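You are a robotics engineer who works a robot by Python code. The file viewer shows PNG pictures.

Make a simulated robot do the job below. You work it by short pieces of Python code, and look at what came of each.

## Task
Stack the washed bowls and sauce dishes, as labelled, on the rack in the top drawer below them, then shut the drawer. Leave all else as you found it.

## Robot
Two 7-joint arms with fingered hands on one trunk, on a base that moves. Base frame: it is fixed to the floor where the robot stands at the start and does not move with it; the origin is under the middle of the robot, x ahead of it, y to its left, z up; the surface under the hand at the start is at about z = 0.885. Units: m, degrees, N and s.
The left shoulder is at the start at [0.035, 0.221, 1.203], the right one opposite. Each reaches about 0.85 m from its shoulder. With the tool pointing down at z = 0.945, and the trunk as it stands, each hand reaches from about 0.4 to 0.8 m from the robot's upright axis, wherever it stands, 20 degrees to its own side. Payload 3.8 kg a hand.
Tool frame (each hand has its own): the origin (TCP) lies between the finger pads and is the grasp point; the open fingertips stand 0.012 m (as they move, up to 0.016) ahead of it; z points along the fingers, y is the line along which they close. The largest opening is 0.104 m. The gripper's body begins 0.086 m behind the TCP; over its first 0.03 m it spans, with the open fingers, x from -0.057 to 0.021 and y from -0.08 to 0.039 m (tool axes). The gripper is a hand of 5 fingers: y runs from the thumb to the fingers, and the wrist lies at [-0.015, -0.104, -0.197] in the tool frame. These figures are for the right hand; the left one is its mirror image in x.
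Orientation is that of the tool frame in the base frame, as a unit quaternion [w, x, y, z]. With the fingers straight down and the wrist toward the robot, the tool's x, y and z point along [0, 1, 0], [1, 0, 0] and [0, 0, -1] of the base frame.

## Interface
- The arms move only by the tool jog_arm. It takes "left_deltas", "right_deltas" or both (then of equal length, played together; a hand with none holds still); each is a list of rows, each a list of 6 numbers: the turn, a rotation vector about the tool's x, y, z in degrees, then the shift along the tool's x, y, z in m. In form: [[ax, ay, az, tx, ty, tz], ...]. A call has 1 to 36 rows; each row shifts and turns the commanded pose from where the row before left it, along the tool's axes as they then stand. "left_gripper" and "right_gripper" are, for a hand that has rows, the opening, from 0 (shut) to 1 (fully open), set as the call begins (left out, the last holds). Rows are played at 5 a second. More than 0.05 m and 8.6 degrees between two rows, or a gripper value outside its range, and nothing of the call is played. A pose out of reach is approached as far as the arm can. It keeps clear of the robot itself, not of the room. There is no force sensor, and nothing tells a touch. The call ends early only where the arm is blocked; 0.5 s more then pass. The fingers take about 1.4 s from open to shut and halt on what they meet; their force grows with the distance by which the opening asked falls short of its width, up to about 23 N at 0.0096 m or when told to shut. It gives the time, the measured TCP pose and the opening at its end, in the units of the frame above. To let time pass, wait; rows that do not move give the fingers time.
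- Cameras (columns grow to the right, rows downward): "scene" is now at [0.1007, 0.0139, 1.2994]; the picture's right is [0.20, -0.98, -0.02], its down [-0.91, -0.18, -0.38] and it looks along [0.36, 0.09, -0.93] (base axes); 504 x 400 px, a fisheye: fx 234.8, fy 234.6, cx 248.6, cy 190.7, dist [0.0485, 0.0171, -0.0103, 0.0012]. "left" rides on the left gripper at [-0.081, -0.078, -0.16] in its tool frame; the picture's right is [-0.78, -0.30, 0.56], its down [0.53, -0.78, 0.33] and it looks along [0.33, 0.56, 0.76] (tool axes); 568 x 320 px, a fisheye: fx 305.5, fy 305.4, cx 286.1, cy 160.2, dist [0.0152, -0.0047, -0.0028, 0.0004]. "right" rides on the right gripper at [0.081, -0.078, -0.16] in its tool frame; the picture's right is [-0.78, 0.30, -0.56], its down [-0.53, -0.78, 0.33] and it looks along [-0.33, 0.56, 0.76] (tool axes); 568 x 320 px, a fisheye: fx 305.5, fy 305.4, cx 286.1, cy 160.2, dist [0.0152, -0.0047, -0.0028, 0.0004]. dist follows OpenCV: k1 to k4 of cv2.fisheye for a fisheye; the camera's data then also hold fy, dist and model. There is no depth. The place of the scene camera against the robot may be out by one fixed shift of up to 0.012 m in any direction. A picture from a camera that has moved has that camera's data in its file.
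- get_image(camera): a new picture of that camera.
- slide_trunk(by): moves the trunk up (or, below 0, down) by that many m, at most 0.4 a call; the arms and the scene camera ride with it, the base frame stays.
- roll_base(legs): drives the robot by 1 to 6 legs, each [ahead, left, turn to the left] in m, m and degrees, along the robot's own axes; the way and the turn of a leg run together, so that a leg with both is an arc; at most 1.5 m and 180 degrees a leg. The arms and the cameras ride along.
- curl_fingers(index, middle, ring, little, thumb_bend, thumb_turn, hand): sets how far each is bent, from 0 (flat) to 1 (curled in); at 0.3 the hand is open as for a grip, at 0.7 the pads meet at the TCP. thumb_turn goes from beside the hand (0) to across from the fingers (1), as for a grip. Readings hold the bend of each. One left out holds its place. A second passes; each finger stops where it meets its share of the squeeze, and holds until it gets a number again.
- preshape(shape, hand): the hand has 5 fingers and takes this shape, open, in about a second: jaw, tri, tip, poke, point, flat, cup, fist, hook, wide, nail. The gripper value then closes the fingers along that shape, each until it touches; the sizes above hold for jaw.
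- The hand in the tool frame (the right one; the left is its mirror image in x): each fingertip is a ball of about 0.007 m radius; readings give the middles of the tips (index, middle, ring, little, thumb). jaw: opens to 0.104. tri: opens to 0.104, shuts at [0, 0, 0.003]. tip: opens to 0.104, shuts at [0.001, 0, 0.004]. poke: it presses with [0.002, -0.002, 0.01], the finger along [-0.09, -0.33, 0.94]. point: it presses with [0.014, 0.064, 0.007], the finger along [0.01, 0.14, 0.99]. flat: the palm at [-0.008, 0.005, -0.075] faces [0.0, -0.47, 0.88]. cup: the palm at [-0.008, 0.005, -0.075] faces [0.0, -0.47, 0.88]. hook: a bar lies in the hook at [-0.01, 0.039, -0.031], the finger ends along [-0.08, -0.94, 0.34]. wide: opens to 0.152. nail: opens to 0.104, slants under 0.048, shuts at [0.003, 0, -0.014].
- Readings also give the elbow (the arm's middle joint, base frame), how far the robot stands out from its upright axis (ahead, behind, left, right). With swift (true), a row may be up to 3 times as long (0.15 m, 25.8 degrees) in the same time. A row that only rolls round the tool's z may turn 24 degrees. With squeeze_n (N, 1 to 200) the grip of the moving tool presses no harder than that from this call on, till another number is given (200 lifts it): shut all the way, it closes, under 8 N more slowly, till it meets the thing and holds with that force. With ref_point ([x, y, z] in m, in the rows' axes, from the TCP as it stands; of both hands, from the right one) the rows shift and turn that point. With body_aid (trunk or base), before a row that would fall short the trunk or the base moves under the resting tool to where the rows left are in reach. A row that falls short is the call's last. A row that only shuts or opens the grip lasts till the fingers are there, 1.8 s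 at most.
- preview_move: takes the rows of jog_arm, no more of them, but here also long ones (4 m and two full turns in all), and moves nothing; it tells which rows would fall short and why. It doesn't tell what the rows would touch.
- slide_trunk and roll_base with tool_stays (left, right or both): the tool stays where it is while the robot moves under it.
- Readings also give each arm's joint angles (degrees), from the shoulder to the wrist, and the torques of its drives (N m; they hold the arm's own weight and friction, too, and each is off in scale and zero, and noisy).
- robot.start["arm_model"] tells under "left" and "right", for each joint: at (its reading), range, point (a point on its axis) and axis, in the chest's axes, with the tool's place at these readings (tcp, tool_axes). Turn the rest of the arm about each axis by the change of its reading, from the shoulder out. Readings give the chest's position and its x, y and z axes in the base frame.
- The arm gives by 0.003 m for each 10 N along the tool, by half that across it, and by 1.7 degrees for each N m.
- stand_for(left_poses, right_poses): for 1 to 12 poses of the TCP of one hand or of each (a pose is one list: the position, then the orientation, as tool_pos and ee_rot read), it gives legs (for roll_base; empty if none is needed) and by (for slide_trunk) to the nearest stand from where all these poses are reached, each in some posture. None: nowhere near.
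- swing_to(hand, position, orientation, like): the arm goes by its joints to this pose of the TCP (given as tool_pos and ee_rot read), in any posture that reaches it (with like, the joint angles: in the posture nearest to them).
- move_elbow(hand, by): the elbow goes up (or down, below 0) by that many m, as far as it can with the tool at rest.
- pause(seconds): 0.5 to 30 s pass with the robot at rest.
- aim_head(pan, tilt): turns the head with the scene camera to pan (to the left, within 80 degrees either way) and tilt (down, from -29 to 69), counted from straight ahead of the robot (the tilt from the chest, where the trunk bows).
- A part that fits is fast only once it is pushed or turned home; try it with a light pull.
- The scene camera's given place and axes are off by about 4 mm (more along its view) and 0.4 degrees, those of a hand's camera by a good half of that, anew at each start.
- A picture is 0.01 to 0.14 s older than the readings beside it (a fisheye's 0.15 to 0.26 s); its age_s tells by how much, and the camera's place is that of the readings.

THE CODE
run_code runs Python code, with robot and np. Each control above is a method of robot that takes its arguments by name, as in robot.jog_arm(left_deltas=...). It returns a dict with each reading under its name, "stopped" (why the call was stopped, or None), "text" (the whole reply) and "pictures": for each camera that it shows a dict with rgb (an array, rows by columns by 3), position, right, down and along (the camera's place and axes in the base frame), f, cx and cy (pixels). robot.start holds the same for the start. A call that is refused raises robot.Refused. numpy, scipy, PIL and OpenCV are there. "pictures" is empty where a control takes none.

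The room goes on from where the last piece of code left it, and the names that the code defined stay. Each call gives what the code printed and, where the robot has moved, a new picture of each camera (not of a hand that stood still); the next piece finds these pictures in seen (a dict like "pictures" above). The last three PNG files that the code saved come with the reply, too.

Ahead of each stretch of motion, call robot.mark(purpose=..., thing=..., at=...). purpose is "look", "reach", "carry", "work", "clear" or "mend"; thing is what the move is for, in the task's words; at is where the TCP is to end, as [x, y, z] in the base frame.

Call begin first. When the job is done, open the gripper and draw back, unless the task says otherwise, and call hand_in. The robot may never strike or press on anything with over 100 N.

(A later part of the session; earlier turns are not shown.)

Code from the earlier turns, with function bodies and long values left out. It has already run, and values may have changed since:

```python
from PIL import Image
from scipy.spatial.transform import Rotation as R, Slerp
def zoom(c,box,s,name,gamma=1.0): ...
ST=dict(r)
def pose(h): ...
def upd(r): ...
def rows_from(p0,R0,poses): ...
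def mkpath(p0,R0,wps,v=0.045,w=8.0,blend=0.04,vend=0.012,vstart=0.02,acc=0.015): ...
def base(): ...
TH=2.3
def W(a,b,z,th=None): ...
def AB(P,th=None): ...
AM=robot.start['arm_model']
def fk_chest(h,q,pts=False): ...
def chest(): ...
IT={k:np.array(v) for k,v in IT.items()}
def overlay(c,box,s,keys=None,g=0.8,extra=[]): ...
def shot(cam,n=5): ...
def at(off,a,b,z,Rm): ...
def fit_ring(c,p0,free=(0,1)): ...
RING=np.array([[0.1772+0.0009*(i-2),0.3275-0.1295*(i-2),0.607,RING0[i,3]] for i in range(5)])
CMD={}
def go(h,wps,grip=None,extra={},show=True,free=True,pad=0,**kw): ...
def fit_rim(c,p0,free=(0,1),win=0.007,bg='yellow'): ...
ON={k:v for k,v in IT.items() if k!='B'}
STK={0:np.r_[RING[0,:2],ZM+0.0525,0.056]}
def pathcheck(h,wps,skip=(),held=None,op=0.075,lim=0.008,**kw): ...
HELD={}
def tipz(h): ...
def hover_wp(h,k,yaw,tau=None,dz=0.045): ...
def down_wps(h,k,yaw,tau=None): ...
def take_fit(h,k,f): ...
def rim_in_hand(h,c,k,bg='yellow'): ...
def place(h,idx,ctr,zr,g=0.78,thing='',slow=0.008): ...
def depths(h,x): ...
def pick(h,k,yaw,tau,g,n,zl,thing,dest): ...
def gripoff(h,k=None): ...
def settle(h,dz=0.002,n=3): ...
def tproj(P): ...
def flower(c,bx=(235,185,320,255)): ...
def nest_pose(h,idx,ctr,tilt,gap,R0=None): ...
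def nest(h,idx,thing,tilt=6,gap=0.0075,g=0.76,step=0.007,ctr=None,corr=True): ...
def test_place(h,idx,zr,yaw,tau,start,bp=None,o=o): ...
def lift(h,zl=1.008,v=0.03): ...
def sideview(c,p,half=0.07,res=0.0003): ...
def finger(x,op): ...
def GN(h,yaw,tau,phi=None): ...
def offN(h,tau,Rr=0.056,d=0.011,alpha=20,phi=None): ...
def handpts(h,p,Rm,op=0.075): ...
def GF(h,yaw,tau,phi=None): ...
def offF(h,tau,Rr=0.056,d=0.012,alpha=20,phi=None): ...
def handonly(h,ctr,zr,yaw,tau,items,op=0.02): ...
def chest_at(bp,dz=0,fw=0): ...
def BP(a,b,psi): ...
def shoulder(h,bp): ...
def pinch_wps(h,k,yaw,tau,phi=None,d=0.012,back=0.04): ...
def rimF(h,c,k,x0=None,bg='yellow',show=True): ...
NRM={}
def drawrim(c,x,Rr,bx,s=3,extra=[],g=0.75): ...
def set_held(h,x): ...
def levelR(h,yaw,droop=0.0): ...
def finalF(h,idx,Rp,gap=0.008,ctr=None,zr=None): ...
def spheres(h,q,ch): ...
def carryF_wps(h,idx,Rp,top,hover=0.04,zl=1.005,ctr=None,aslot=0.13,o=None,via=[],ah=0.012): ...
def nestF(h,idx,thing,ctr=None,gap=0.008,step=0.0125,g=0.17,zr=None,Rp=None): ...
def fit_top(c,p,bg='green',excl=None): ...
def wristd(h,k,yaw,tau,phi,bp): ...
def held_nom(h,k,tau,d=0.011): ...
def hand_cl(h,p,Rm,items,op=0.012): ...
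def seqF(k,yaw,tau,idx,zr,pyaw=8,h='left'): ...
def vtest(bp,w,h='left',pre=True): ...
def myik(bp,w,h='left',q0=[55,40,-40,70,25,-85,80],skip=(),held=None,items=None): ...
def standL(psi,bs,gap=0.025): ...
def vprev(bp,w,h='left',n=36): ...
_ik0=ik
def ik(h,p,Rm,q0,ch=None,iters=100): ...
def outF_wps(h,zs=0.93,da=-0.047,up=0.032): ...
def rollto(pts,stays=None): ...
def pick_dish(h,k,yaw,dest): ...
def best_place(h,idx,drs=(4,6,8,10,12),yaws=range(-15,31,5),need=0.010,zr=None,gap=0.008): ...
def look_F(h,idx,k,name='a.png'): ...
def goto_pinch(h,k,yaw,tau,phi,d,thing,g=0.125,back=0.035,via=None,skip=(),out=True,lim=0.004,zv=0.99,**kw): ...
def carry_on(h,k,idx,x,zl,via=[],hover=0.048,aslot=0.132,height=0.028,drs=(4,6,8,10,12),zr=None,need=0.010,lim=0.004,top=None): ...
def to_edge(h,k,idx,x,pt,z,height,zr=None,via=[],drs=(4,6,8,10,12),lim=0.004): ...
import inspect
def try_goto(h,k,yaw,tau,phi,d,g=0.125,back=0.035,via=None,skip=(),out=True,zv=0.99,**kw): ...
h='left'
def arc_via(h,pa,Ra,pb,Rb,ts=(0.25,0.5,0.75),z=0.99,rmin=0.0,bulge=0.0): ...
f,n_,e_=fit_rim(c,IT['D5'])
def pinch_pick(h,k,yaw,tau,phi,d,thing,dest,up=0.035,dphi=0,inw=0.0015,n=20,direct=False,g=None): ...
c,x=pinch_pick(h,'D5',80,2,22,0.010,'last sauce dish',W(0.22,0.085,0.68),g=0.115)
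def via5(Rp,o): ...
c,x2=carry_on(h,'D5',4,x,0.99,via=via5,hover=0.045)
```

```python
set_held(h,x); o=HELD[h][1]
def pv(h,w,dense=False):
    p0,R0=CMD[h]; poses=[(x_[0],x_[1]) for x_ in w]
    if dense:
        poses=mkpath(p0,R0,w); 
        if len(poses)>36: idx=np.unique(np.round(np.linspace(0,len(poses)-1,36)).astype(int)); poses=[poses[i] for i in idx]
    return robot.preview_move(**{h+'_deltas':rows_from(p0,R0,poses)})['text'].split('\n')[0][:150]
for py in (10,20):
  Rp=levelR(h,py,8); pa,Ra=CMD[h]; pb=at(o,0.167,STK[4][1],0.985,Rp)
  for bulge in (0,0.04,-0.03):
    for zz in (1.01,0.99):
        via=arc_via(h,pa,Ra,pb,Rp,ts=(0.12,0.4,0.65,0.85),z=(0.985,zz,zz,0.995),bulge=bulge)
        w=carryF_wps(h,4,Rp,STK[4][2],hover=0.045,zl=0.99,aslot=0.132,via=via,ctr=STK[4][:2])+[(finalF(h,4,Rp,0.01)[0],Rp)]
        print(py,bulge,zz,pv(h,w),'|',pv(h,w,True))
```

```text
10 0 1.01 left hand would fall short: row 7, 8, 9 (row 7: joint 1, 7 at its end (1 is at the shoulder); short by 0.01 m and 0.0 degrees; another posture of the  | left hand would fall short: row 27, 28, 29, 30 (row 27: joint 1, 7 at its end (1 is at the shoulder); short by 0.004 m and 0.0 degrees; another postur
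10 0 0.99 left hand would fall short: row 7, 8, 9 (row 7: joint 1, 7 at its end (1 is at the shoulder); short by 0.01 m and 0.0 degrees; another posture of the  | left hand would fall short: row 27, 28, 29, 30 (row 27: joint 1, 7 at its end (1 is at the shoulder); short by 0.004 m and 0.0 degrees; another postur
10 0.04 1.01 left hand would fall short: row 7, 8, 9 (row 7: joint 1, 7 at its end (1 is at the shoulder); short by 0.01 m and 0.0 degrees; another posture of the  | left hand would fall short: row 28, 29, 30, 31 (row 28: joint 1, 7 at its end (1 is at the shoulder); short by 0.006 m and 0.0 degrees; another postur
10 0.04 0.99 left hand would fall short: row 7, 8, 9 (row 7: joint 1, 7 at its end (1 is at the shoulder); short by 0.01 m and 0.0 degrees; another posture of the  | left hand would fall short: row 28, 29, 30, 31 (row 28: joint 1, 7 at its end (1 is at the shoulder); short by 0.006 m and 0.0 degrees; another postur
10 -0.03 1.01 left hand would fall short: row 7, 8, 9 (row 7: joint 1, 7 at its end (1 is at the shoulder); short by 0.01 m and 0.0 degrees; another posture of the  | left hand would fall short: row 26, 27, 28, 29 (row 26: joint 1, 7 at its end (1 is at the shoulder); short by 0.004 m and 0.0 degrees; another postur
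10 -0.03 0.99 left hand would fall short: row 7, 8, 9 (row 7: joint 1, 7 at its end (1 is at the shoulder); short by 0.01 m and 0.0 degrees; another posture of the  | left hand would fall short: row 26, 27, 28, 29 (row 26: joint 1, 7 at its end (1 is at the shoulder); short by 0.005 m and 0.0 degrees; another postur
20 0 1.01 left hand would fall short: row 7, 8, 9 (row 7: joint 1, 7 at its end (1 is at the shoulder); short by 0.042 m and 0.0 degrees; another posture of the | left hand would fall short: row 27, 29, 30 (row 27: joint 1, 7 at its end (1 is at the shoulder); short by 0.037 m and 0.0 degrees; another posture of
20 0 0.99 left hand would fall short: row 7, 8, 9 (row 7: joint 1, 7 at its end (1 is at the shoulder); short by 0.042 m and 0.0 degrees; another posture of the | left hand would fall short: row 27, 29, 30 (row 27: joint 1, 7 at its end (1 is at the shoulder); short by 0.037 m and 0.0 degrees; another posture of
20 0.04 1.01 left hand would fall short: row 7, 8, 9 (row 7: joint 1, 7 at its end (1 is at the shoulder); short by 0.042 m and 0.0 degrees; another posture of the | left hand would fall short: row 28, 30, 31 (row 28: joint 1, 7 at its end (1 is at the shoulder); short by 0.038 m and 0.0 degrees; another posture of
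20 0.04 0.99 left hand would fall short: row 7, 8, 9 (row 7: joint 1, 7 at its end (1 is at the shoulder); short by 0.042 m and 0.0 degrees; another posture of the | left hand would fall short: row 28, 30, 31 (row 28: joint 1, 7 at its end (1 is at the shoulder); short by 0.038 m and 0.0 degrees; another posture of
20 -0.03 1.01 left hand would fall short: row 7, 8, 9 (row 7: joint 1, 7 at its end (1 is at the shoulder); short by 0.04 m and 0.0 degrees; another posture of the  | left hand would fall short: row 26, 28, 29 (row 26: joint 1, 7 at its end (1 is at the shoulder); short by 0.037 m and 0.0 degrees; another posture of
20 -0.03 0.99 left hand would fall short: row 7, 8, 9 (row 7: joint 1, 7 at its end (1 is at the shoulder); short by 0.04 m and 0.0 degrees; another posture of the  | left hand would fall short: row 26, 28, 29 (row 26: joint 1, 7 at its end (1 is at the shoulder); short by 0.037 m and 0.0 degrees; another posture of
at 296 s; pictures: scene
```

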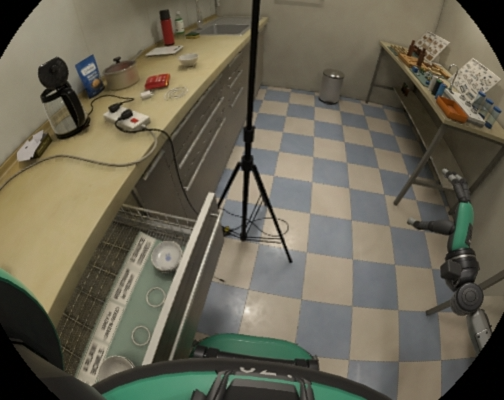

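```python
def selfmotion(h,p,Rm,q,ch=None,step=6,n=80):
    """walk the null space both ways, within joint limits; list of (q, elbow)"""
    ch=chest() if ch is None else ch; cp,cR=ch; rg=np.array(AM[h]['range']); q,e,P_=_ik0(h,p,Rm,np.array(q,float),ch,200)
    if e>1e-3: return []
    out=[]
    for sgn in (1,-1):
        qq=q.copy(); prev=None; L=[]
        for i in range(n):
            t_,R_,Pc,A_=fk_chest(h,qq,True); J=np.vstack([np.cross(A_,t_-Pc).T,0.2*A_.T]); nv=np.linalg.svd(J)[2][-1]
            L.append((qq.copy(),AB(cp+cR@Pc[3])))
            nv=nv*(np.sign(nv@prev) if prev is not None else sgn*np.sign(nv[np.argmax(np.abs(nv))])); prev=nv
            q2=qq+step*nv
            if (q2<rg[:,0]).any() or (q2>rg[:,1]).any(): break
            qq,e,_=_ik0(h,p,Rm,q2,ch,50)
            if e>1e-3: break
        out=L[::-1] if sgn==1 else out+L[1:]
    return out
Rp=levelR(h,10,8); pa,Ra=CMD[h]; pb=at(o,0.167,STK[4][1],0.985,Rp)
via=arc_via(h,pa,Ra,pb,Rp,ts=(0.12,0.4,0.65,0.85),z=(0.99,1.01,1.01,1.0))
w=carryF_wps(h,4,Rp,STK[4][2],hover=0.045,zl=0.99,aslot=0.132,via=via,ctr=STK[4][:2])
q=np.array(ST[h+'_joint angles'])
for i,(p,Rm) in enumerate([CMD[h]]+[x_[:2] for x_ in w[:6]]):
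    S=selfmotion(h,p,Rm,q); print(i,AB(p).round(3),len(S))
    for qq,el in S[::max(1,len(S)//9)]+S[-1:]: print('   ',qq.round(),el.round(3))
    q=S[len(S)//2][0]
```

```text
0 [0.445 0.795 0.937] 20
    [-65.  10. 102.  79.  53. -93.  68.] [0.107 0.685 1.11 ]
    [-59.  11. 108.  79.  46. -97.  65.] [0.114 0.674 1.087]
    [ -53.   13.  113.   79.   38. -101.   61.] [0.124 0.662 1.067]
    [ -48.   15.  118.   79.   31. -104.   56.] [0.136 0.647 1.05 ]
    [ -43.   18.  123.   79.   23. -106.   52.] [0.15  0.632 1.035]
    [ -38.   21.  127.   79.   15. -107.   47.] [0.165 0.616 1.024]
    [ -34.   25.  132.   79.    7. -108.   42.] [0.181 0.599 1.016]
    [ -29.   29.  136.   79.   -1. -109.   37.] [0.197 0.581 1.012]
    [ -25.   33.  140.   79.  -10. -108.   32.] [0.215 0.564 1.011]
    [ -21.   37.  143.   79.  -18. -107.   27.] [0.232 0.546 1.014]
    [ -19.   39.  145.   79.  -22. -106.   24.] [0.241 0.538 1.016]
1 [0.5   0.685 0.99 ] 7
    [ -64.   20.  104.   86.   54. -104.   74.] [0.157 0.671 1.115]
    [ -61.   21.  106.   86.   50. -106.   72.] [0.162 0.665 1.103]
    [ -58.   22.  108.   86.   46. -108.   70.] [0.166 0.658 1.092]
    [ -55.   23.  110.   86.   42. -110.   68.] [0.171 0.651 1.081]
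    [ -52.   24.  111.   86.   39. -111.   66.] [0.176 0.643 1.071]
    [ -49.   25.  113.   86.   35. -113.   63.] [0.181 0.635 1.062]
    [ -46.   26.  115.   86.   31. -114.   61.] [0.187 0.626 1.054]
    [ -46.   26.  115.   86.   31. -114.   61.] [0.187 0.626 1.054]
2 [0.522 0.42  1.01 ] 3
    [ -54.   41.   92.  101.   56. -113.   90.] [0.25  0.604 1.101]
    [ -58.   41.   92.  101.   59. -111.   91.] [0.249 0.611 1.114]
    [ -63.   40.   93.  101.   63. -108.   93.] [0.248 0.617 1.127]
    [ -63.   40.   93.  101.   63. -108.   93.] [0.248 0.617 1.127]
3 [0.434 0.223 1.01 ] 6
    [ -41.   57.   70.  112.   62. -115.  107.] [0.304 0.527 1.101]
    [ -46.   57.   72.  112.   65. -112.  108.] [0.305 0.532 1.112]
    [ -50.   58.   75.  112.   67. -110.  109.] [0.307 0.537 1.123]
    [ -55.   59.   77.  112.   69. -108.  110.] [0.308 0.541 1.134]
    [ -59.   59.   80.  112.   71. -106.  110.] [0.309 0.545 1.145]
    [ -64.   60.   82.  112.   72. -104.  111.] [0.309 0.548 1.156]
    [ -64.   60.   82.  112.   72. -104.  111.] [0.309 0.548 1.156]
4 [0.314 0.119 1.   ] 12
    [ -17.   65.   39.  121.   64. -114.  119.] [0.324 0.454 1.097]
    [ -21.   67.   41.  121.   66. -112.  120.] [0.327 0.458 1.108]
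    [ -26.   69.   44.  121.   68. -110.  121.] [0.33  0.462 1.118]
    [ -30.   70.   47.  121.   70. -108.  122.] [0.332 0.465 1.128]
    [ -34.   71.   50.  121.   71. -107.  122.] [0.334 0.467 1.137]
    [ -39.   73.   54.  121.   72. -105.  123.] [0.335 0.469 1.145]
    [ -43.   73.   57.  121.   73. -104.  123.] [0.337 0.47  1.152]
    [ -47.   74.   61.  121.   74. -103.  124.] [0.337 0.472 1.159]
    [ -52.   75.   65.  121.   75. -101.  124.] [0.338 0.473 1.165]
    [ -56.   75.   68.  121.   76. -100.  124.] [0.339 0.474 1.171]
    [-61.  76.  72. 121.  77. -99. 125.] [0.339 0.474 1.177]
    [-65.  76.  76. 121.  78. -98. 125.] [0.339 0.475 1.182]
    [-65.  76.  76. 121.  78. -98. 125.] [0.339 0.475 1.182]
5 [0.212 0.079 0.984] 21
    [   8.   65.    7.  127.   63. -114.  127.] [0.322 0.399 1.084]
    [   6.   72.    6.  127.   68. -108.  130.] [0.335 0.406 1.119]
    [   2.   80.    7.  127.   73. -101.  133.] [0.343 0.41  1.155]
    [ -5.  85.  11. 127.  76. -96. 134.] [0.346 0.412 1.181]
    [-13.  87.  19. 127.  78. -95. 134.] [0.347 0.412 1.191]
    [-22.  88.  27. 127.  78. -94. 134.] [0.347 0.412 1.195]
    [-30.  89.  36. 127.  78. -93. 135.] [0.347 0.412 1.198]
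    [-39.  89.  44. 127.  79. -93. 135.] [0.347 0.412 1.199]
    [-47.  89.  52. 127.  79. -93. 135.] [0.347 0.412 1.201]
    [-56.  89.  61. 127.  79. -93. 135.] [0.347 0.412 1.201]
    [-64.  89.  69. 127.  79. -92. 135.] [0.347 0.412 1.202]
    [-64.  89.  69. 127.  79. -92. 135.] [0.347 0.412 1.202]
6 [0.177 0.079 0.899] 20
    [-64.  96.  52. 128.  71. -79. 145.] [0.345 0.379 1.207]
    [-56.  97.  43. 128.  71. -78. 146.] [0.345 0.378 1.213]
    [-48.  98.  35. 128.  72. -77. 146.] [0.344 0.375 1.221]
    [-40. 101.  26. 128.  73. -74. 147.] [0.343 0.371 1.232]
    [-33. 104.  18. 128.  75. -71. 148.] [0.34  0.365 1.25 ]
    [-28. 110.  11. 128.  78. -66. 149.] [0.333 0.355 1.276]
    [-25. 117.   6. 128.  81. -59. 151.] [0.32  0.341 1.306]
    [-24. 125.   2. 128.  85. -52. 152.] [0.301 0.325 1.336]
    [-24. 133.  -1. 128.  90. -45. 152.] [0.278 0.309 1.363]
    [-25. 141.  -4. 128.  94. -38. 152.] [0.251 0.292 1.385]
    [-25. 145.  -5. 128.  97. -34. 151.] [0.237 0.284 1.394]
at 296 s; pictures: none, as the robot has not moved
```

```python
def arc2(h,pa,Ra,pb,Rb,ts,tr,z,rad,lean=None):
    sh=shoulder(h,tuple(base())); wr=np.array([0.015 if h=='left' else -0.015,-0.104,-0.197])
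    w0=pa+Ra.apply(wr)-sh; w1=pb+Rb.apply(wr)-sh; a0,a1=np.arctan2(w0[1],w0[0]),np.arctan2(w1[1],w1[0]); r0,r1=np.hypot(*w0[:2]),np.hypot(*w1[:2])
    a1=a0+(a1-a0+np.pi)%(2*np.pi)-np.pi; sl=Slerp([0,1],R.concatenate([Ra,Rb])); out=[]
    for i,t in enumerate(ts):
        Rm=sl(tr[i]); a=a0+(a1-a0)*t; r=r0+(r1-r0)*t+rad[i]; p=sh+[r*np.cos(a),r*np.sin(a),0]-Rm.apply(wr); p[2]=z[i]; out.append((p,Rm))
    return out
Rp=levelR(h,10,8); pa,Ra=CMD[h]; pb=at(o,0.167,STK[4][1],0.965,Rp); good=[]
for tr in ((0.12,0.4,0.65,0.85),(0.05,0.15,0.35,0.7),(0.3,0.75,0.95,1.0)):
  for rad in ((0,0,0,0),(0,0.03,0.07,0.06),(0,0.05,0.13,0.12)):
    for zz in ((0.975,0.99,0.965,0.96),):
        via=arc2(h,pa,Ra,pb,Rp,(0.12,0.4,0.65,0.85),tr,zz,rad)
        w=carryF_wps(h,4,Rp,STK[4][2],hover=0.045,zl=0.955,aslot=0.132,via=via,ctr=STK[4][:2])+[(finalF(h,4,Rp,0.01)[0],Rp)]
        t=pv(h,w,True); print(tr,rad,t[:110],[AB(v[0]).round(2).tolist() for v in via])
```

```text
(0.12, 0.4, 0.65, 0.85) (0, 0, 0, 0) left hand would fall short: row 26, 27, 28, 29 (row 26: joint 1, 7 at its end (1 is at the shoulder); short by [[0.5, 0.68, 0.98], [0.52, 0.42, 0.99], [0.43, 0.22, 0.96], [0.31, 0.12, 0.96]]
(0.12, 0.4, 0.65, 0.85) (0, 0.03, 0.07, 0.06) left hand would fall short: row 28, 29, 30, 31 (row 28: joint 1, 7 at its end (1 is at the shoulder); short by [[0.5, 0.68, 0.98], [0.55, 0.42, 0.99], [0.5, 0.19, 0.96], [0.35, 0.08, 0.96]]
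(0.12, 0.4, 0.65, 0.85) (0, 0.05, 0.13, 0.12) every row is in reach [[0.5, 0.68, 0.98], [0.57, 0.42, 0.99], [0.55, 0.17, 0.96], [0.4, 0.03, 0.96]]
(0.05, 0.15, 0.35, 0.7) (0, 0, 0, 0) left hand would fall short: row 26, 27, 28, 29 (row 26: joint 1, 7 at its end (1 is at the shoulder); short by [[0.5, 0.69, 0.98], [0.52, 0.44, 0.99], [0.44, 0.24, 0.96], [0.32, 0.13, 0.96]]
(0.05, 0.15, 0.35, 0.7) (0, 0.03, 0.07, 0.06) left hand would fall short: row 28, 29, 30, 31 (row 28: joint 1, 7 at its end (1 is at the shoulder); short by [[0.5, 0.69, 0.98], [0.55, 0.44, 0.99], [0.5, 0.21, 0.96], [0.36, 0.08, 0.96]]
(0.05, 0.15, 0.35, 0.7) (0, 0.05, 0.13, 0.12) left hand would fall short: row 30, 31, 32, 33 (row 30: joint 1, 7 at its end (1 is at the shoulder); short by [[0.5, 0.69, 0.98], [0.57, 0.44, 0.99], [0.56, 0.18, 0.96], [0.4, 0.04, 0.96]]
(0.3, 0.75, 0.95, 1.0) (0, 0, 0, 0) every row is in reach [[0.5, 0.67, 0.98], [0.51, 0.4, 0.99], [0.42, 0.21, 0.96], [0.31, 0.11, 0.96]]
(0.3, 0.75, 0.95, 1.0) (0, 0.03, 0.07, 0.06) every row is in reach [[0.5, 0.67, 0.98], [0.54, 0.4, 0.99], [0.49, 0.18, 0.96], [0.35, 0.07, 0.96]]
(0.3, 0.75, 0.95, 1.0) (0, 0.05, 0.13, 0.12) every row is in reach [[0.5, 0.67, 0.98], [0.56, 0.4, 0.99], [0.54, 0.15, 0.96], [0.39, 0.02, 0.96]]
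at 296 s; pictures: scene
```

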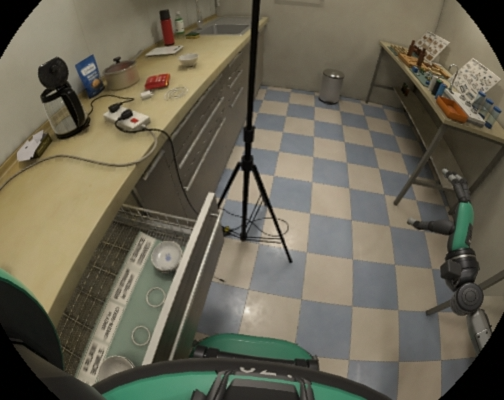

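```python
via=arc2(h,pa,Ra,pb,Rp,(0.12,0.4,0.65,0.85),(0.3,0.75,0.95,1.0),(0.985,1.0,0.975,0.965),(0,0.03,0.07,0.06))
w=carryF_wps(h,4,Rp,STK[4][2],hover=0.045,zl=0.955,aslot=0.132,via=via,ctr=STK[4][:2])
t=pv(h,w+[(finalF(h,4,Rp,0.01)[0],Rp)],True); print(t)
ok=pathcheck(h,w,skip=('stack4',),held=(o,0.0512,0.028),op=0.008,lim=0.004)
if ok and t.startswith('every'):
    if go(h,w):
        c,x2=look_F(h,4,'D5','b.png'); print(ST[h+'_opening'],ST[h+'_fingertips']); depths(h,x2)
```

```text
every row is in reach
every row is in reach ([('frontrail', (0.01, 48, 27)), ('counter', (0.023, 39, 29)), ('GREY', (0.026, 57, 11)), ('panel', (0.027, 48, 26))], np.float64(0.0002), array([  0.,  54., -23., 102.,  36., -75., 126.]))
left rows 30 at [0.2094 0.081  0.6981] err [-0.001   0.0019 -0.0007] rot 0.4 open 0.0 q [3.9, 58.7, -29.6, 102.7, 39.2, -72.6, 129.4] t 303.3
rim [ 0.1652  0.075   0.697  -0.2253 -0.0819] n 54 res 0.05 off [ 0.0042 -0.0389  0.0214] droop 13.6 side -2.4
model [ 0.1646  0.0763  0.6995 -0.1324 -0.0242]
0.0 [[-0.0037, 0.0037, 0.004], [0.0112, 0.0036, 0.0028], [0.027, -0.0013, -0.0006], [0.0418, 0.0018, -0.012], [0.0007, -0.008, 0.0012]]
off [ 0.0042 -0.0389  0.0214] depth [0.0143 0.0153 0.0117 0.0072 0.0051] radial [0.0445 0.0444 0.0478 0.0643 0.0368]
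at 303 s; pictures: scene, left, b.png
```

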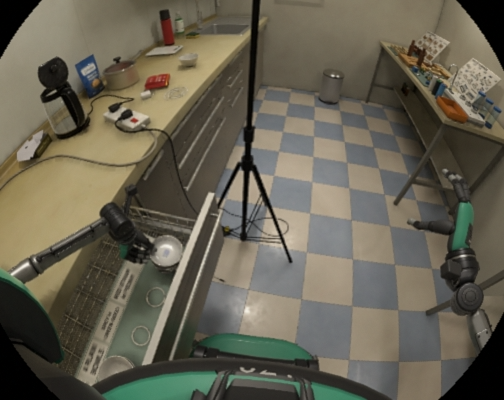

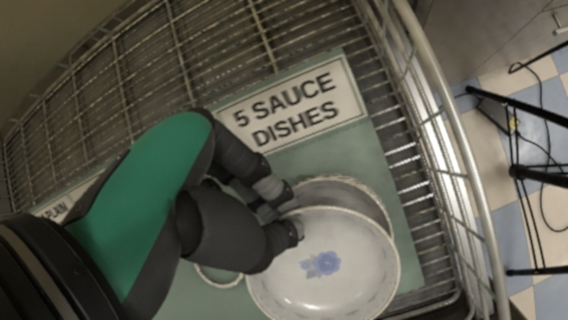

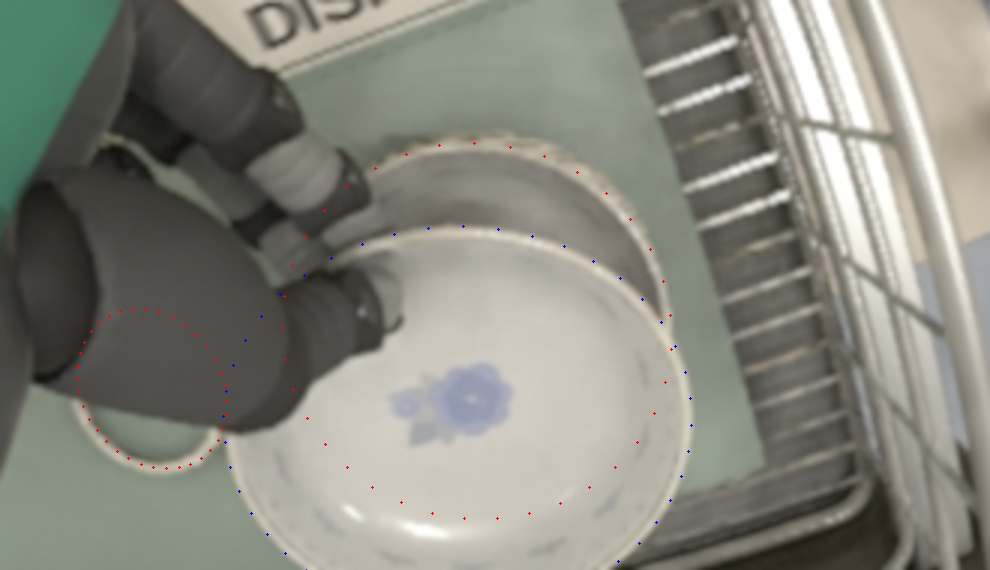

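```python
set_held(h,x2)
dr,py=best_place(h,4,drs=(8,10,11,12,13,14),yaws=range(0,21,5),need=0.009,gap=0.0125)
Rp=levelR(h,py,dr)
ok=nestF(h,4,'last sauce dish',ctr=STK[4][:2]-[0.002,0],gap=0.0125,step=0.009,g=0.22,Rp=Rp)
c=shot(h,5); xt=fit_top(c,STK[4]); 
if xt is not None: depths(h,xt); drawrim(c,xt,0.0512,(170,130,500,320),extra=[]).save('a.png')
```

```text
place (12, 10, (0.011, 'counter', 0))
rim z 0.6735, above seat 0.0095
every row is in reach ([('counter', (0.01, 4, 3)), ('cab', (0.024, 37, 1)), ('label', (0.042, 15, 3)), ('GREY', (0.092, 12, 0))], np.float64(0.0), array([  8.,  62., -40.,  99.,  41., -62., 134.]))
left rows 4 at [0.2196 0.0812 0.6731] err [-0.0006  0.0007 -0.0003] rot 0.3 open 0.0 q [1.2, 57.6, -29.1, 99.1, 37.2, -65.6, 130.2] t 305.3
dtorque [-0.6  0.1 -0.5  0.2  0.1  0.1 -0. ] tips z [0.6684 0.6672 0.67   0.676  0.6759]
left opening 0.0341 tips [[-0.0063, 0.024, 0.0039], [0.0104, 0.0248, 0.0039], [0.0286, 0.0243, 0.0003], [0.0425, 0.026, -0.0119], [0.0002, -0.0245, 0.0028]] t 306.9
top [ 0.1766  0.0733  0.661   0.0192 -0.0083] 65 res 0.09 tilt 1.2
off [ 0.0055 -0.0316  0.0316] depth [ 0.0004  0.0036  0.0033 -0.0041 -0.0224] radial [0.0632 0.0629 0.068  0.081  0.0201]
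at 307 s; pictures: scene, left, a.png
```

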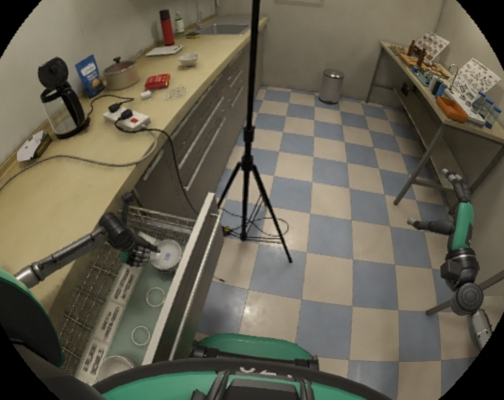

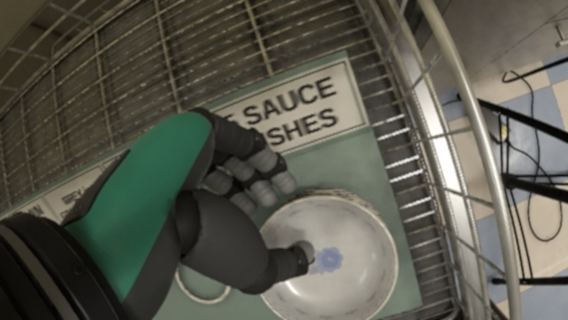

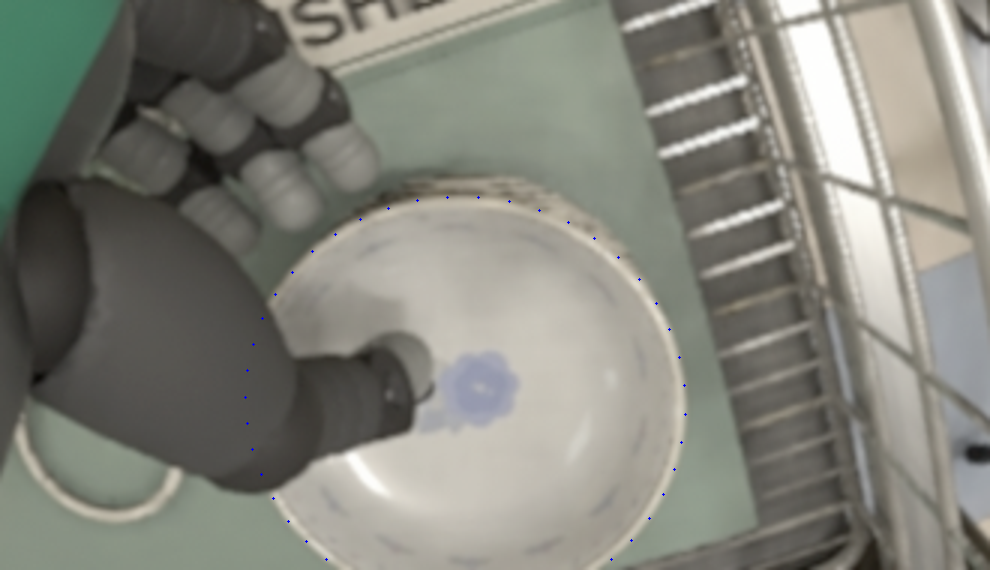

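```python
STK[4]=np.array([0.177,0.0737,0.662,0.0512])
SB2=standL(-85,0.56); print(AB(np.r_[SB2[:2],0]).round(3),SB2[2]-TH, AB(shoulder(h,SB2)).round(3), AB(shoulder(h,tuple(base()))).round(3))
for k,yaw,tau,zr in (('PEONY',45,12,0.67),('PEONY',60,12,0.67),('PEONY',30,12,0.67),('STAMP',80,20,0.685),('STAMP',50,20,0.685),('STAMP',30,20,0.685)):
    w,w2,o_=seqF(k,yaw,tau,3,zr)
    print(k,yaw,tau,vprev(SB2,w+w2), hand_cl(h,w[-1][0],w[-1][1],{kk:IT[kk] for kk in ON if kk!=k},0.024)[:3], hand_cl(h,w2[-1][0],w2[-1][1],{'s%d'%i:v for i,v in STK.items()},0.024)[:3])
```

```text
[-0.169  0.576  0.   ] -85.0 [0.053 0.566 1.204] [0.053 0.416 1.204]
PEONY 45 12 every row is in reach [lead 6 of 17] [(-0.002, 'G', 17), (0.026, 'counter', 10), (0.037, 'F', 6)] [(0.022, 'cab', 29), (0.029, 'counter', 0), (0.029, 'label', 6)]
PEONY 60 12 every row is in reach [lead 6 of 17] [(-0.005, 'G', 17), (0.026, 'counter', 10), (0.056, 'F', 5)] [(0.022, 'cab', 29), (0.029, 'counter', 0), (0.029, 'label', 6)]
PEONY 30 12 every row is in reach [lead 6 of 17] [(0.0, 'G', 22), (0.014, 'F', 7), (0.026, 'counter', 10)] [(0.022, 'cab', 29), (0.029, 'counter', 0), (0.029, 'label', 6)]
STAMP 80 20 every row is in reach [lead 6 of 17] [(0.024, 'counter', 15), (0.055, 'PEONY', 28), (0.059, 'F', 8)] [(0.024, 'cab', 29), (0.03, 'counter', 0), (0.039, 'label', 11)]
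STAMP 50 20 left hand would fall short: row 7, 8, 9, 10 (row 7: the arm is stretched; short by 0.026 m and 2.0 degrees; another posture of the arm reaches the last pose; with body_aid the robot looks for a place  [lead 6 of 17] [(0.024, 'counter', 15), (0.046, 'F', 22), (0.069, 'cab', 15)] [(0.024, 'cab', 29), (0.03, 'counter', 0), (0.039, 'label', 11)]
STAMP 30 20 left hand would fall short: row 7, 8, 9, 10, 11 (row 7: the arm is stretched; short by 0.093 m and 4.0 degrees; another posture of the arm reaches the last pose; with body_aid the robot looks for a pl [lead 6 of 17] [(0.024, 'counter', 15), (0.051, 'F', 22), (0.069, 'cab', 15)] [(0.024, 'cab', 29), (0.03, 'counter', 0), (0.039, 'label', 11)]
at 307 s; pictures: scene
```

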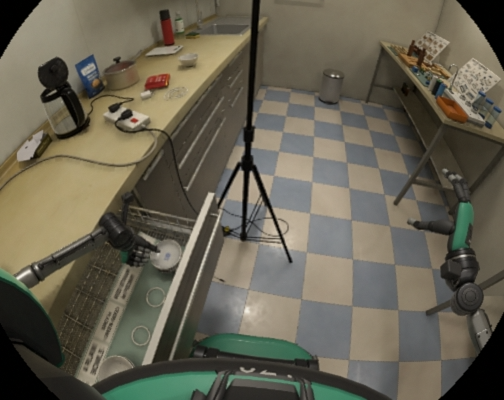

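```python
k='PEONY'
for tau in (4,12,20):
    row=[]
    for yaw in range(-60,151,15):
        w,_=pinch_wps(h,k,yaw,tau,28,0.011)
        cl=hand_cl(h,w[-1][0],w[-1][1],{kk:IT[kk] for kk in ON if kk!=k},0.022)[0]
        row.append((yaw,cl[0],cl[1]))
    print(tau,row)
```

```text
4 [(-60, 0.012, 'F'), (-45, -0.008, 'F'), (-30, -0.008, 'F'), (-15, -0.008, 'F'), (0, -0.007, 'F'), (15, -0.006, 'F'), (30, 0.009, 'G'), (45, 0.001, 'G'), (60, -0.004, 'G'), (75, -0.0, 'G'), (90, 0.004, 'G'), (105, 0.021, 'G'), (120, 0.029, 'counter'), (135, 0.029, 'counter'), (150, 0.029, 'counter')]
12 [(-60, 0.005, 'F'), (-45, -0.008, 'F'), (-30, -0.009, 'F'), (-15, -0.009, 'F'), (0, -0.009, 'F'), (15, -0.006, 'F'), (30, 0.001, 'G'), (45, -0.001, 'G'), (60, -0.004, 'G'), (75, -0.0, 'G'), (90, 0.006, 'G'), (105, 0.025, 'G'), (120, 0.028, 'counter'), (135, 0.028, 'counter'), (150, 0.028, 'counter')]
20 [(-60, -0.003, 'F'), (-45, -0.009, 'F'), (-30, -0.009, 'F'), (-15, -0.009, 'F'), (0, -0.009, 'F'), (15, -0.004, 'F'), (30, -0.006, 'G'), (45, -0.008, 'G'), (60, -0.002, 'G'), (75, -0.0, 'G'), (90, 0.009, 'G'), (105, 0.025, 'counter'), (120, 0.025, 'counter'), (135, 0.025, 'counter'), (150, 0.025, 'counter')]
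at 307 s; pictures: none, as the robot has not moved
```

```python
w=outF_wps(h); pa,Ra=w[-1][:2]; A_=AB(pa)
w=w+[(W(A_[0]+0.05,A_[1]+0.01,0.985),Ra)]
if pathcheck(h,w,skip=('stack4',),op=0.024,lim=0.004):
    robot.mark(purpose='clear',thing='sauce dishes',at=[float(v) for v in w[-1][0]])
    if go(h,w,vend=0.03):
        w1,o=pinch_wps(h,'PEONY',30,4,28,0.012)
        robot.mark(purpose='reach',thing='peony bowl',at=[float(v) for v in w1[-1][0]])
        rollto([SB2])
        pa,Ra=CMD[h]
        via=arc_via(h,pa,Ra,w1[0][0],w1[0][1],ts=(0.3,0.6,0.88),z=(1.005,1.015,1.01))
        print([AB(v[0]).round(3).tolist() for v in via])
        try_goto(h,'PEONY',30,4,28,0.012,g=0.2,via=via,out=False); print(pv(h,via+w1,True))
```

```text
every row is in reach ([('counter', (0.012, 0, 0)), ('cab', (0.026, 37, 0)), ('label', (0.051, 14, 0)), ('frontrail', (0.081, 31, 3))], np.float64(0.0002), array([ 39., 102., -38., 130.,  84., -80., 135.]))
left rows 10 at [0.2236 0.0932 0.9849] err [ 0.0004  0.0028 -0.0001] rot 0.2 open 0.034 q [-16.0, 72.1, 27.8, 130.5, 69.2, -103.2, 129.3] t 309.4
legs [[-0.15, 0.013, -0.1]] base [-0.17  0.58] -84.9 stands out [0.485, 0.362, 0.578, 0.478] t 310.9
[[0.376, 0.26, 1.005], [0.531, 0.351, 1.015], [0.649, 0.502, 1.01]]
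PEONY 30 4 28: every row is in reach ([('G', (0.008, 30, 17)), ('F', (0.01, 15, 17)), ('counter', (0.028, 18, 17)), ('GREY', (0.051, 18, 6))], np.float64(0.0002), array([ -5.,  69.,  84.,  32.,  15., -91.,  32.]))
every row is in reach
at 311 s; pictures: scene, right, left
```

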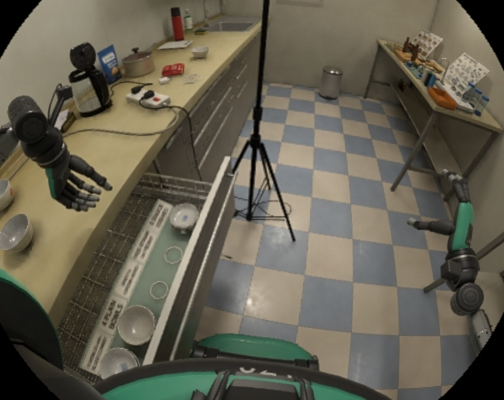

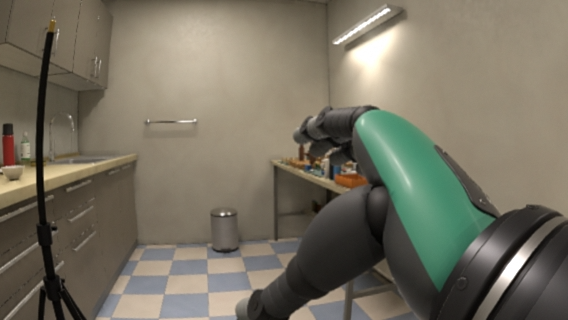

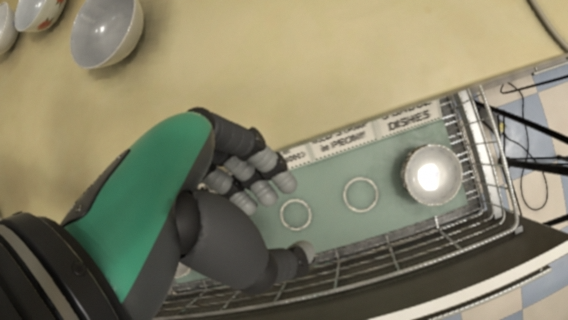

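```python
c,f=goto_pinch(h,'PEONY',30,4,28,0.012,'peony bowl',g=0.2,via=via,out=False,back=0.04)
overlay(c,(0,0,568,320),2,keys=list(ON),g=0.75).save('a.png')
```

```text
every row is in reach ([('G', (0.008, 30, 18)), ('F', (0.01, 15, 18)), ('counter', (0.028, 18, 18)), ('GREY', (0.05, 23, 6))], np.float64(0.0002), array([ -5.,  69.,  84.,  32.,  14., -91.,  32.]))
every row is in reach ([('PEONY', (0.017, 18, 15)), ('F', (0.025, 13, 16)), ('G', (0.032, 28, 16)), ('GREY', (0.05, 23, 6))], np.float64(0.0002), array([ -1.,  76.,  87.,  25.,   8., -91.,  29.]))
left rows 16 at [0.6825 0.5858 0.9751] err [-0.0022  0.0009  0.0003] rot 0.6 open 0.0315 q [-34.2, 76.5, 87.2, 25.5, 40.6, -89.5, 35.2] t 314.6
fit PEONY [0.6285 0.5539 0.9435 0.0561] 33 0.06 map [0.6292 0.5543 0.9435 0.0561] [0.6285 0.5539 0.9437 0.0561] elbow [0.341 0.612 1.17 ]
at 315 s; pictures: scene, left, b.png, a.png
```

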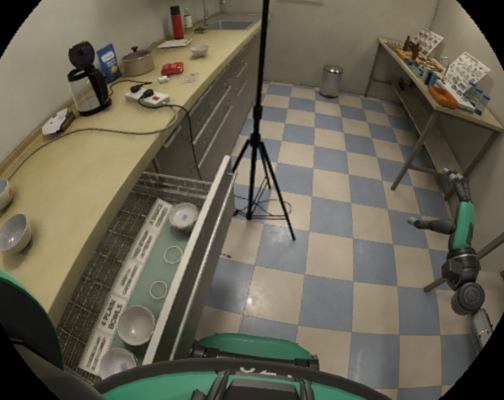

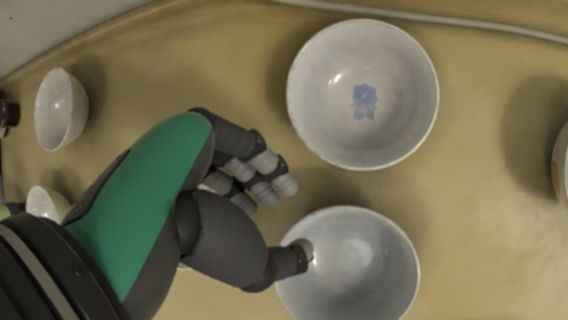

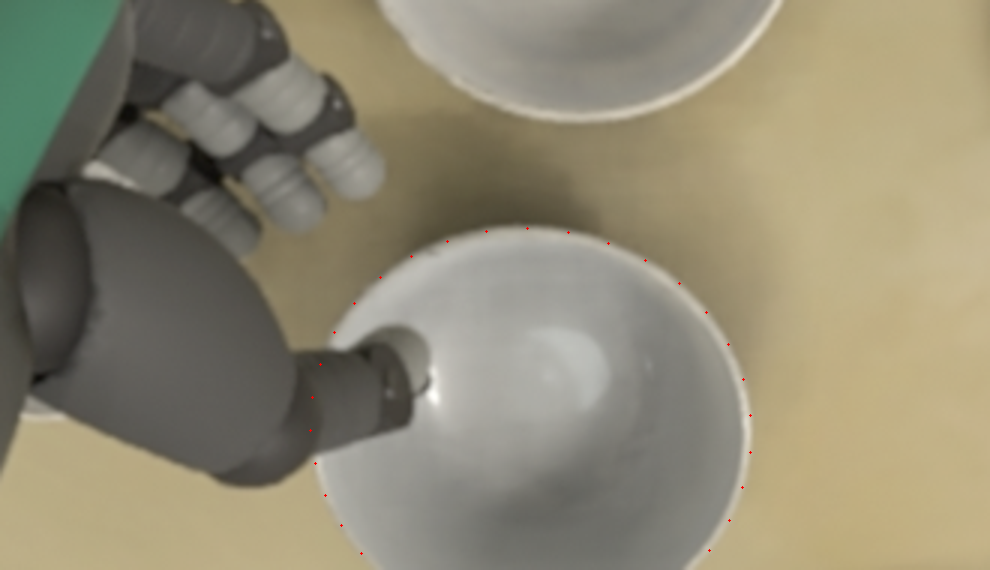

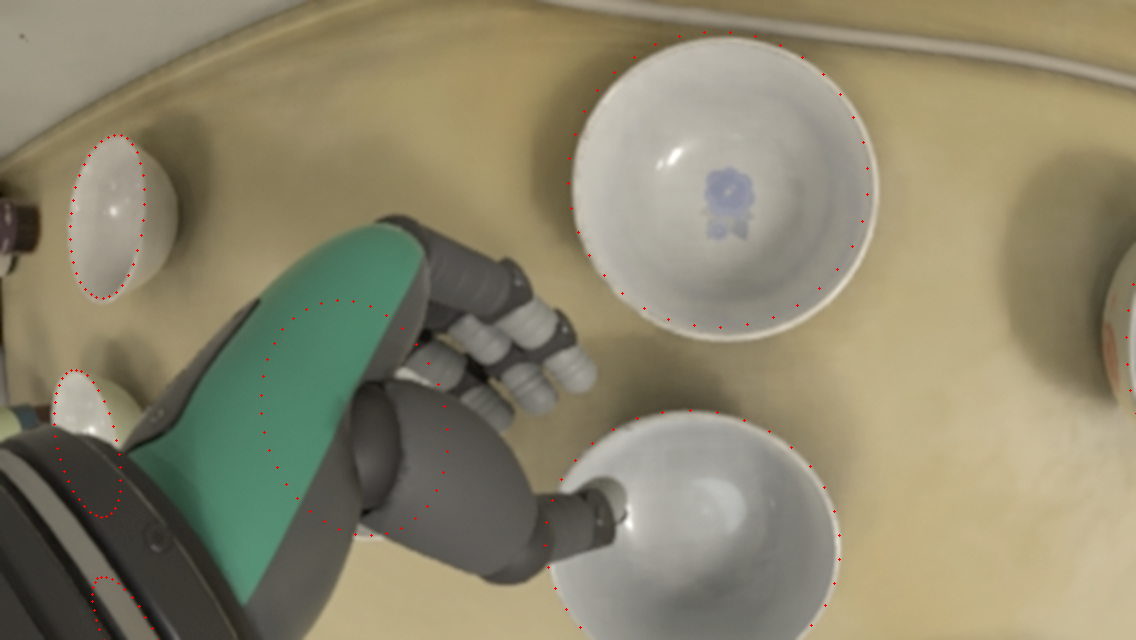

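```python
take_fit(h,'PEONY',f)
for kk in ('F','G','H','I','GREEN'): IT[kk][3]=0.056
fF=fit_rim(c,IT['F']); print(fF, fit_rim(c,fF[0],free=(0,1,2)))
IT['F'][:2]=fF[0][:2]; IT['G'][1]-=0.0015
w1,o=pinch_wps(h,'PEONY',30,4,28,0.012)
ok=pathcheck(h,w1[1:],skip=('PEONY',),op=0.019,lim=0.004)
if ok: c,x=pinch_pick(h,'PEONY',30,4,28,0.012,'peony bowl',W(0.22,0.21,0.67),g=0.165,up=0.04)
```

```text
(array([0.7653, 0.5408, 0.9375, 0.056 ]), 52, 0.21) (array([0.7653, 0.5409, 0.9386, 0.056 ]), 52, 0.2)
every row is in reach ([('F', (0.008, 15, 2)), ('G', (0.008, 30, 2)), ('counter', (0.029, 18, 2)), ('cab', (0.074, 18, 2))], np.float64(0.0001), array([-22.,  70.,  79.,  32.,  35., -89.,  37.]))
left rows 3 at [0.6748 0.5777 0.9342] err [-0.0012  0.0008 -0.0006] rot 0.5 open 0.0264 q [-29.6, 69.7, 78.7, 33.9, 42.8, -88.0, 39.3] t 315.6
tips z [0.9224 0.922  0.9228 0.9312 0.9416]
closed 0.0006 [[-0.0058, 0.0059, 0.004], [0.0112, 0.0063, 0.0033], [0.0282, 0.0017, 0.0003], [0.0419, 0.004, -0.0124], [-0.0007, -0.0051, 0.0026]] [0.7, 0.7, 0.71, 0.71, 0.7, 1.0] [0.9281 0.9274 0.9312 0.9404 0.9342]
rim [0.6293 0.5558 0.9445 0.0134 0.0058] n 39 res 0.04 off [ 0.0049 -0.0496  0.0144] droop -0.8 side -0.1
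left rows 4 at [0.677  0.5775 0.9756] err [0.001  0.0006 0.0008] rot 0.2 open 0.0002 q [-32.7, 72.1, 86.0, 35.0, 39.9, -92.7, 38.9] t 318.6
rim [ 0.6319  0.5506  0.9835  0.0372 -0.055 ] n 50 res 0.03 off [ 0.0003 -0.0501  0.0177] droop -0.3 side -3.8
0.0002 [[-0.0032, 0.0072, 0.0034], [0.011, 0.0058, 0.0035], [0.0273, -0.0003, 0.0004], [0.042, 0.0036, -0.0117], [0.0013, -0.0063, 0.002]] [0.7, 0.71, 0.72, 0.72, 0.7, 1.0]
off [ 0.0003 -0.0501  0.0177] depth [0.0136 0.0149 0.0115 0.0046 0.0067] radial [0.0575 0.0567 0.0581 0.0739 0.046 ]
at 319 s; pictures: scene, left, a.png
```

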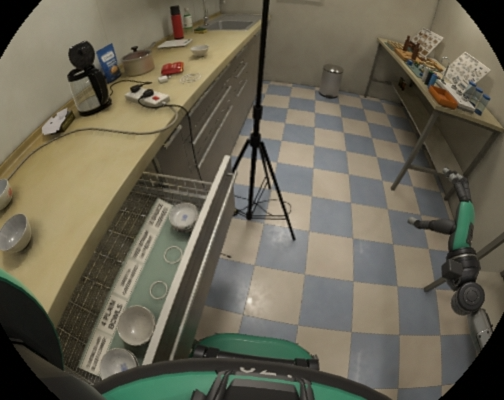

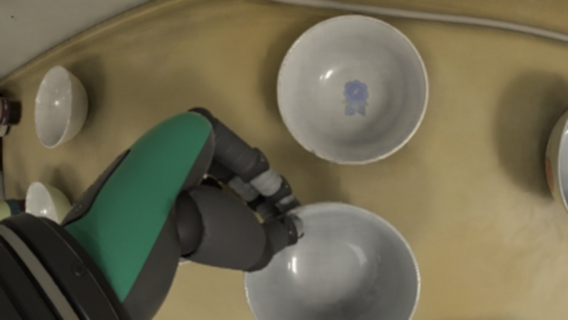

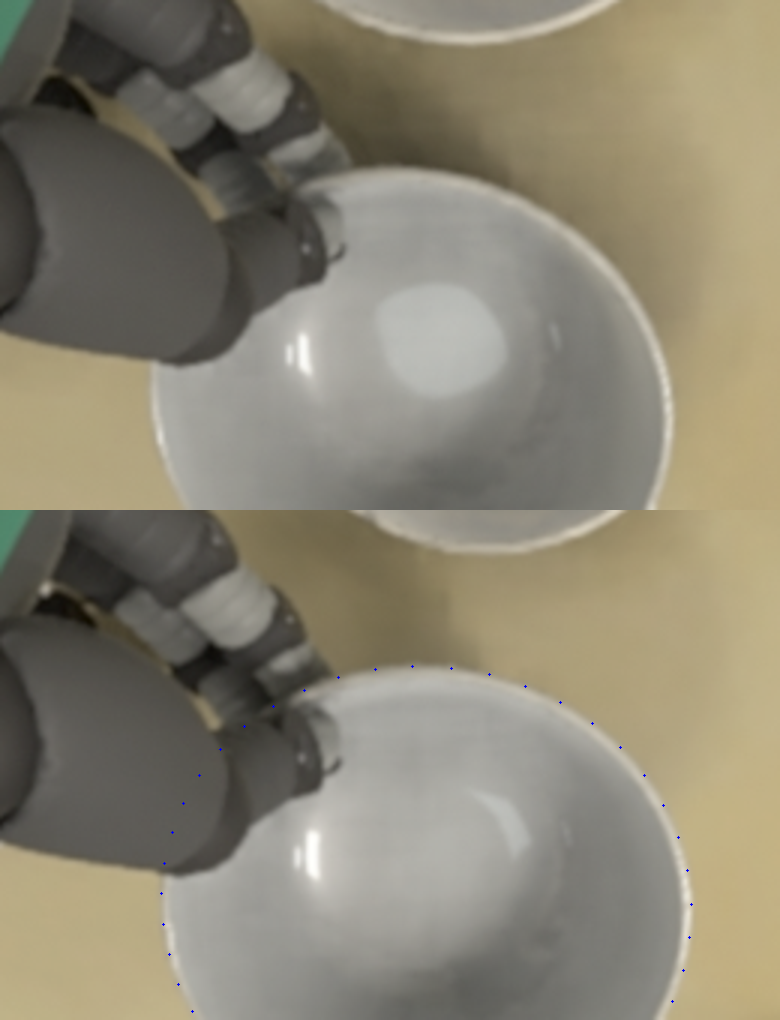

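```python
set_held(h,x); o=HELD[h][1]
dr,py=best_place(h,3,drs=(2,4,6,8),yaws=range(0,21,5),zr=0.666,need=0.012); Rp=levelR(h,py,dr)
pa,Ra=CMD[h]; sl=Slerp([0,1],R.concatenate([Ra,Rp]))
via=[(at(o,0.60,0.51,1.018,sl(0.2)),sl(0.2)),(at(o,0.45,0.34,1.022,sl(0.8)),sl(0.8)),(at(o,0.33,0.24,1.012,Rp),Rp)]
w=carryF_wps(h,3,Rp,0.664,hover=0.03,zl=0.985,aslot=0.132,via=via)
t=pv(h,w+[(finalF(h,3,Rp,zr=0.666)[0],Rp)],True); print(t)
ok=pathcheck(h,w,held=(o,0.056,0.0585),op=0.008,lim=0.004)
```

```text
place (2, 10, (0.015, 'counter', 0))
every row is in reach
every row is in reach ([('frontrail', (0.006, 48, 20)), ('counter', (0.021, 37, 18)), ('GREY', (0.021, 61, 3)), ('panel', (0.022, 48, 18))], np.float64(0.0002), array([  8.,  56., -32.,  98.,  36., -73., 129.]))
at 319 s; pictures: scene
```

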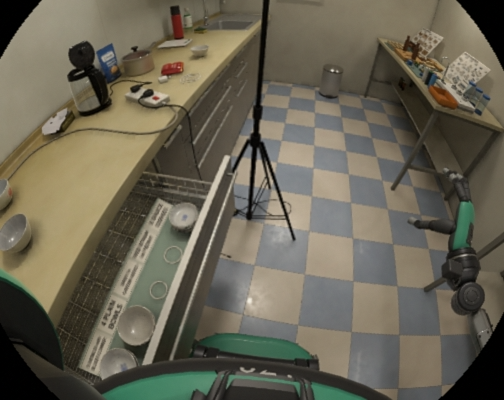

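```python
w=carryF_wps(h,3,Rp,0.664,hover=0.028,zl=0.985,aslot=0.139,via=via,ah=0.008)
ok=pathcheck(h,w,held=(o,0.056,0.0585),op=0.008,lim=0.006)
if ok and go(h,w):
    c,x2=look_F(h,3,'PEONY','b.png'); print(ST[h+'_opening'],ST[h+'_fingertips'])
    if x2 is not None: depths(h,x2)
    print(fit_ring(c,RING[2]),RING[2],RING[3])
```

```text
every row is in reach ([('frontrail', (0.012, 48, 20)), ('counter', (0.014, 37, 18)), ('GREY', (0.021, 61, 3)), ('cab', (0.026, 37, 22))], np.float64(0.0002), array([  7.,  55., -30.,  98.,  35., -73., 128.]))
left rows 23 at [0.2221 0.2137 0.6857] err [ 0.0005  0.0017 -0.0004] rot 0.2 open 0.0002 q [7.0, 54.5, -30.3, 97.3, 35.3, -72.8, 127.8] t 324.0
rim [ 0.1705  0.2027  0.6929 -0.0827  0.0366] n 52 res 0.06 off [ 0.0006 -0.0506  0.0165] droop 4.3 side 2.9
model [ 0.1705  0.2022  0.6916 -0.0332 -0.0089]
0.0002 [[-0.0062, 0.0065, 0.0039], [0.011, 0.0058, 0.0035], [0.0268, -0.0016, -0.0003], [0.042, 0.0036, -0.0117], [0.0, -0.006, 0.0022]]
off [ 0.0006 -0.0506  0.0165] depth [0.0172 0.0178 0.012  0.0058 0.0099] radial [0.0562 0.056  0.0567 0.0735 0.0457]
(array([0.1776, 0.3317, 0.607 , 0.0285]), 26, 0.26) [0.177  0.329  0.607  0.0285] [0.178  0.2005 0.607  0.03  ]
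at 324 s; pictures: scene, left, b.png
```

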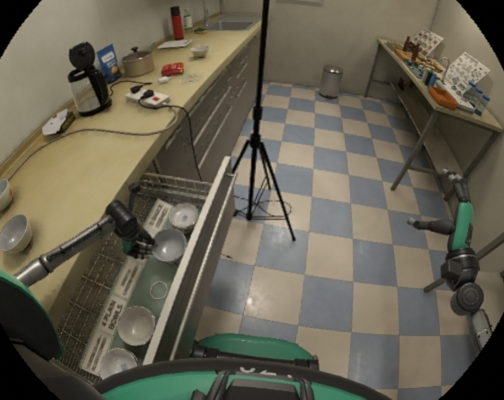

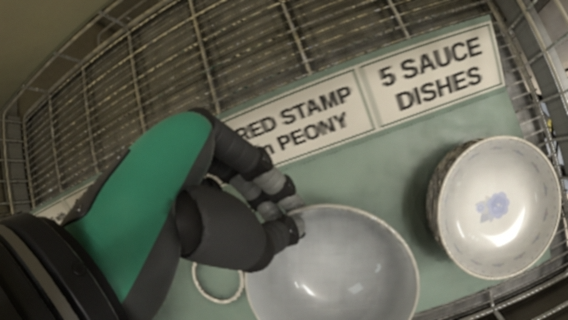

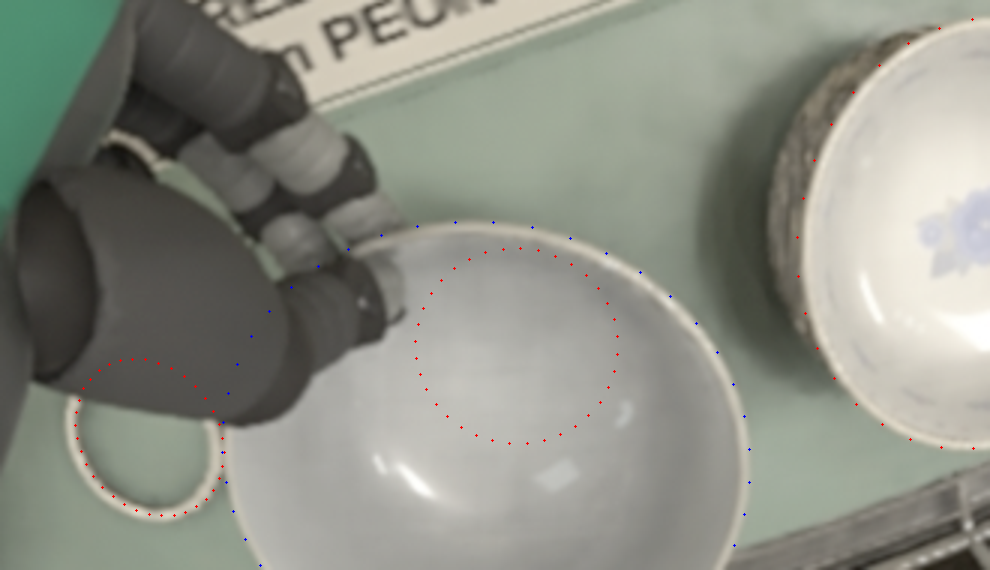

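```python
xt=fit_top(c,STK[4]); print(STK[4])
s=shot('scene',5); s2=dict(s); 
for i in (2,): print(fit_ring(s,RING[i]))
print(fit_top(s,STK[4]),fit_top(s,STK[1]),STK[1])
print(fit_ring(c,RING[2],free=(0,1,3)))
```

```text
top [ 0.1769  0.0724  0.6627  0.0102 -0.0129] 113 res 0.08 tilt 0.9
[0.177  0.0737 0.662  0.0512]
(array([0.1714, 0.3329, 0.607 , 0.0285]), 38, 0.22)
None None [0.1745 0.4575 0.672  0.056 ]
(array([0.1772, 0.3319, 0.607 , 0.0282]), 28, 0.21)
at 324 s; pictures: none, as the robot has not moved
```

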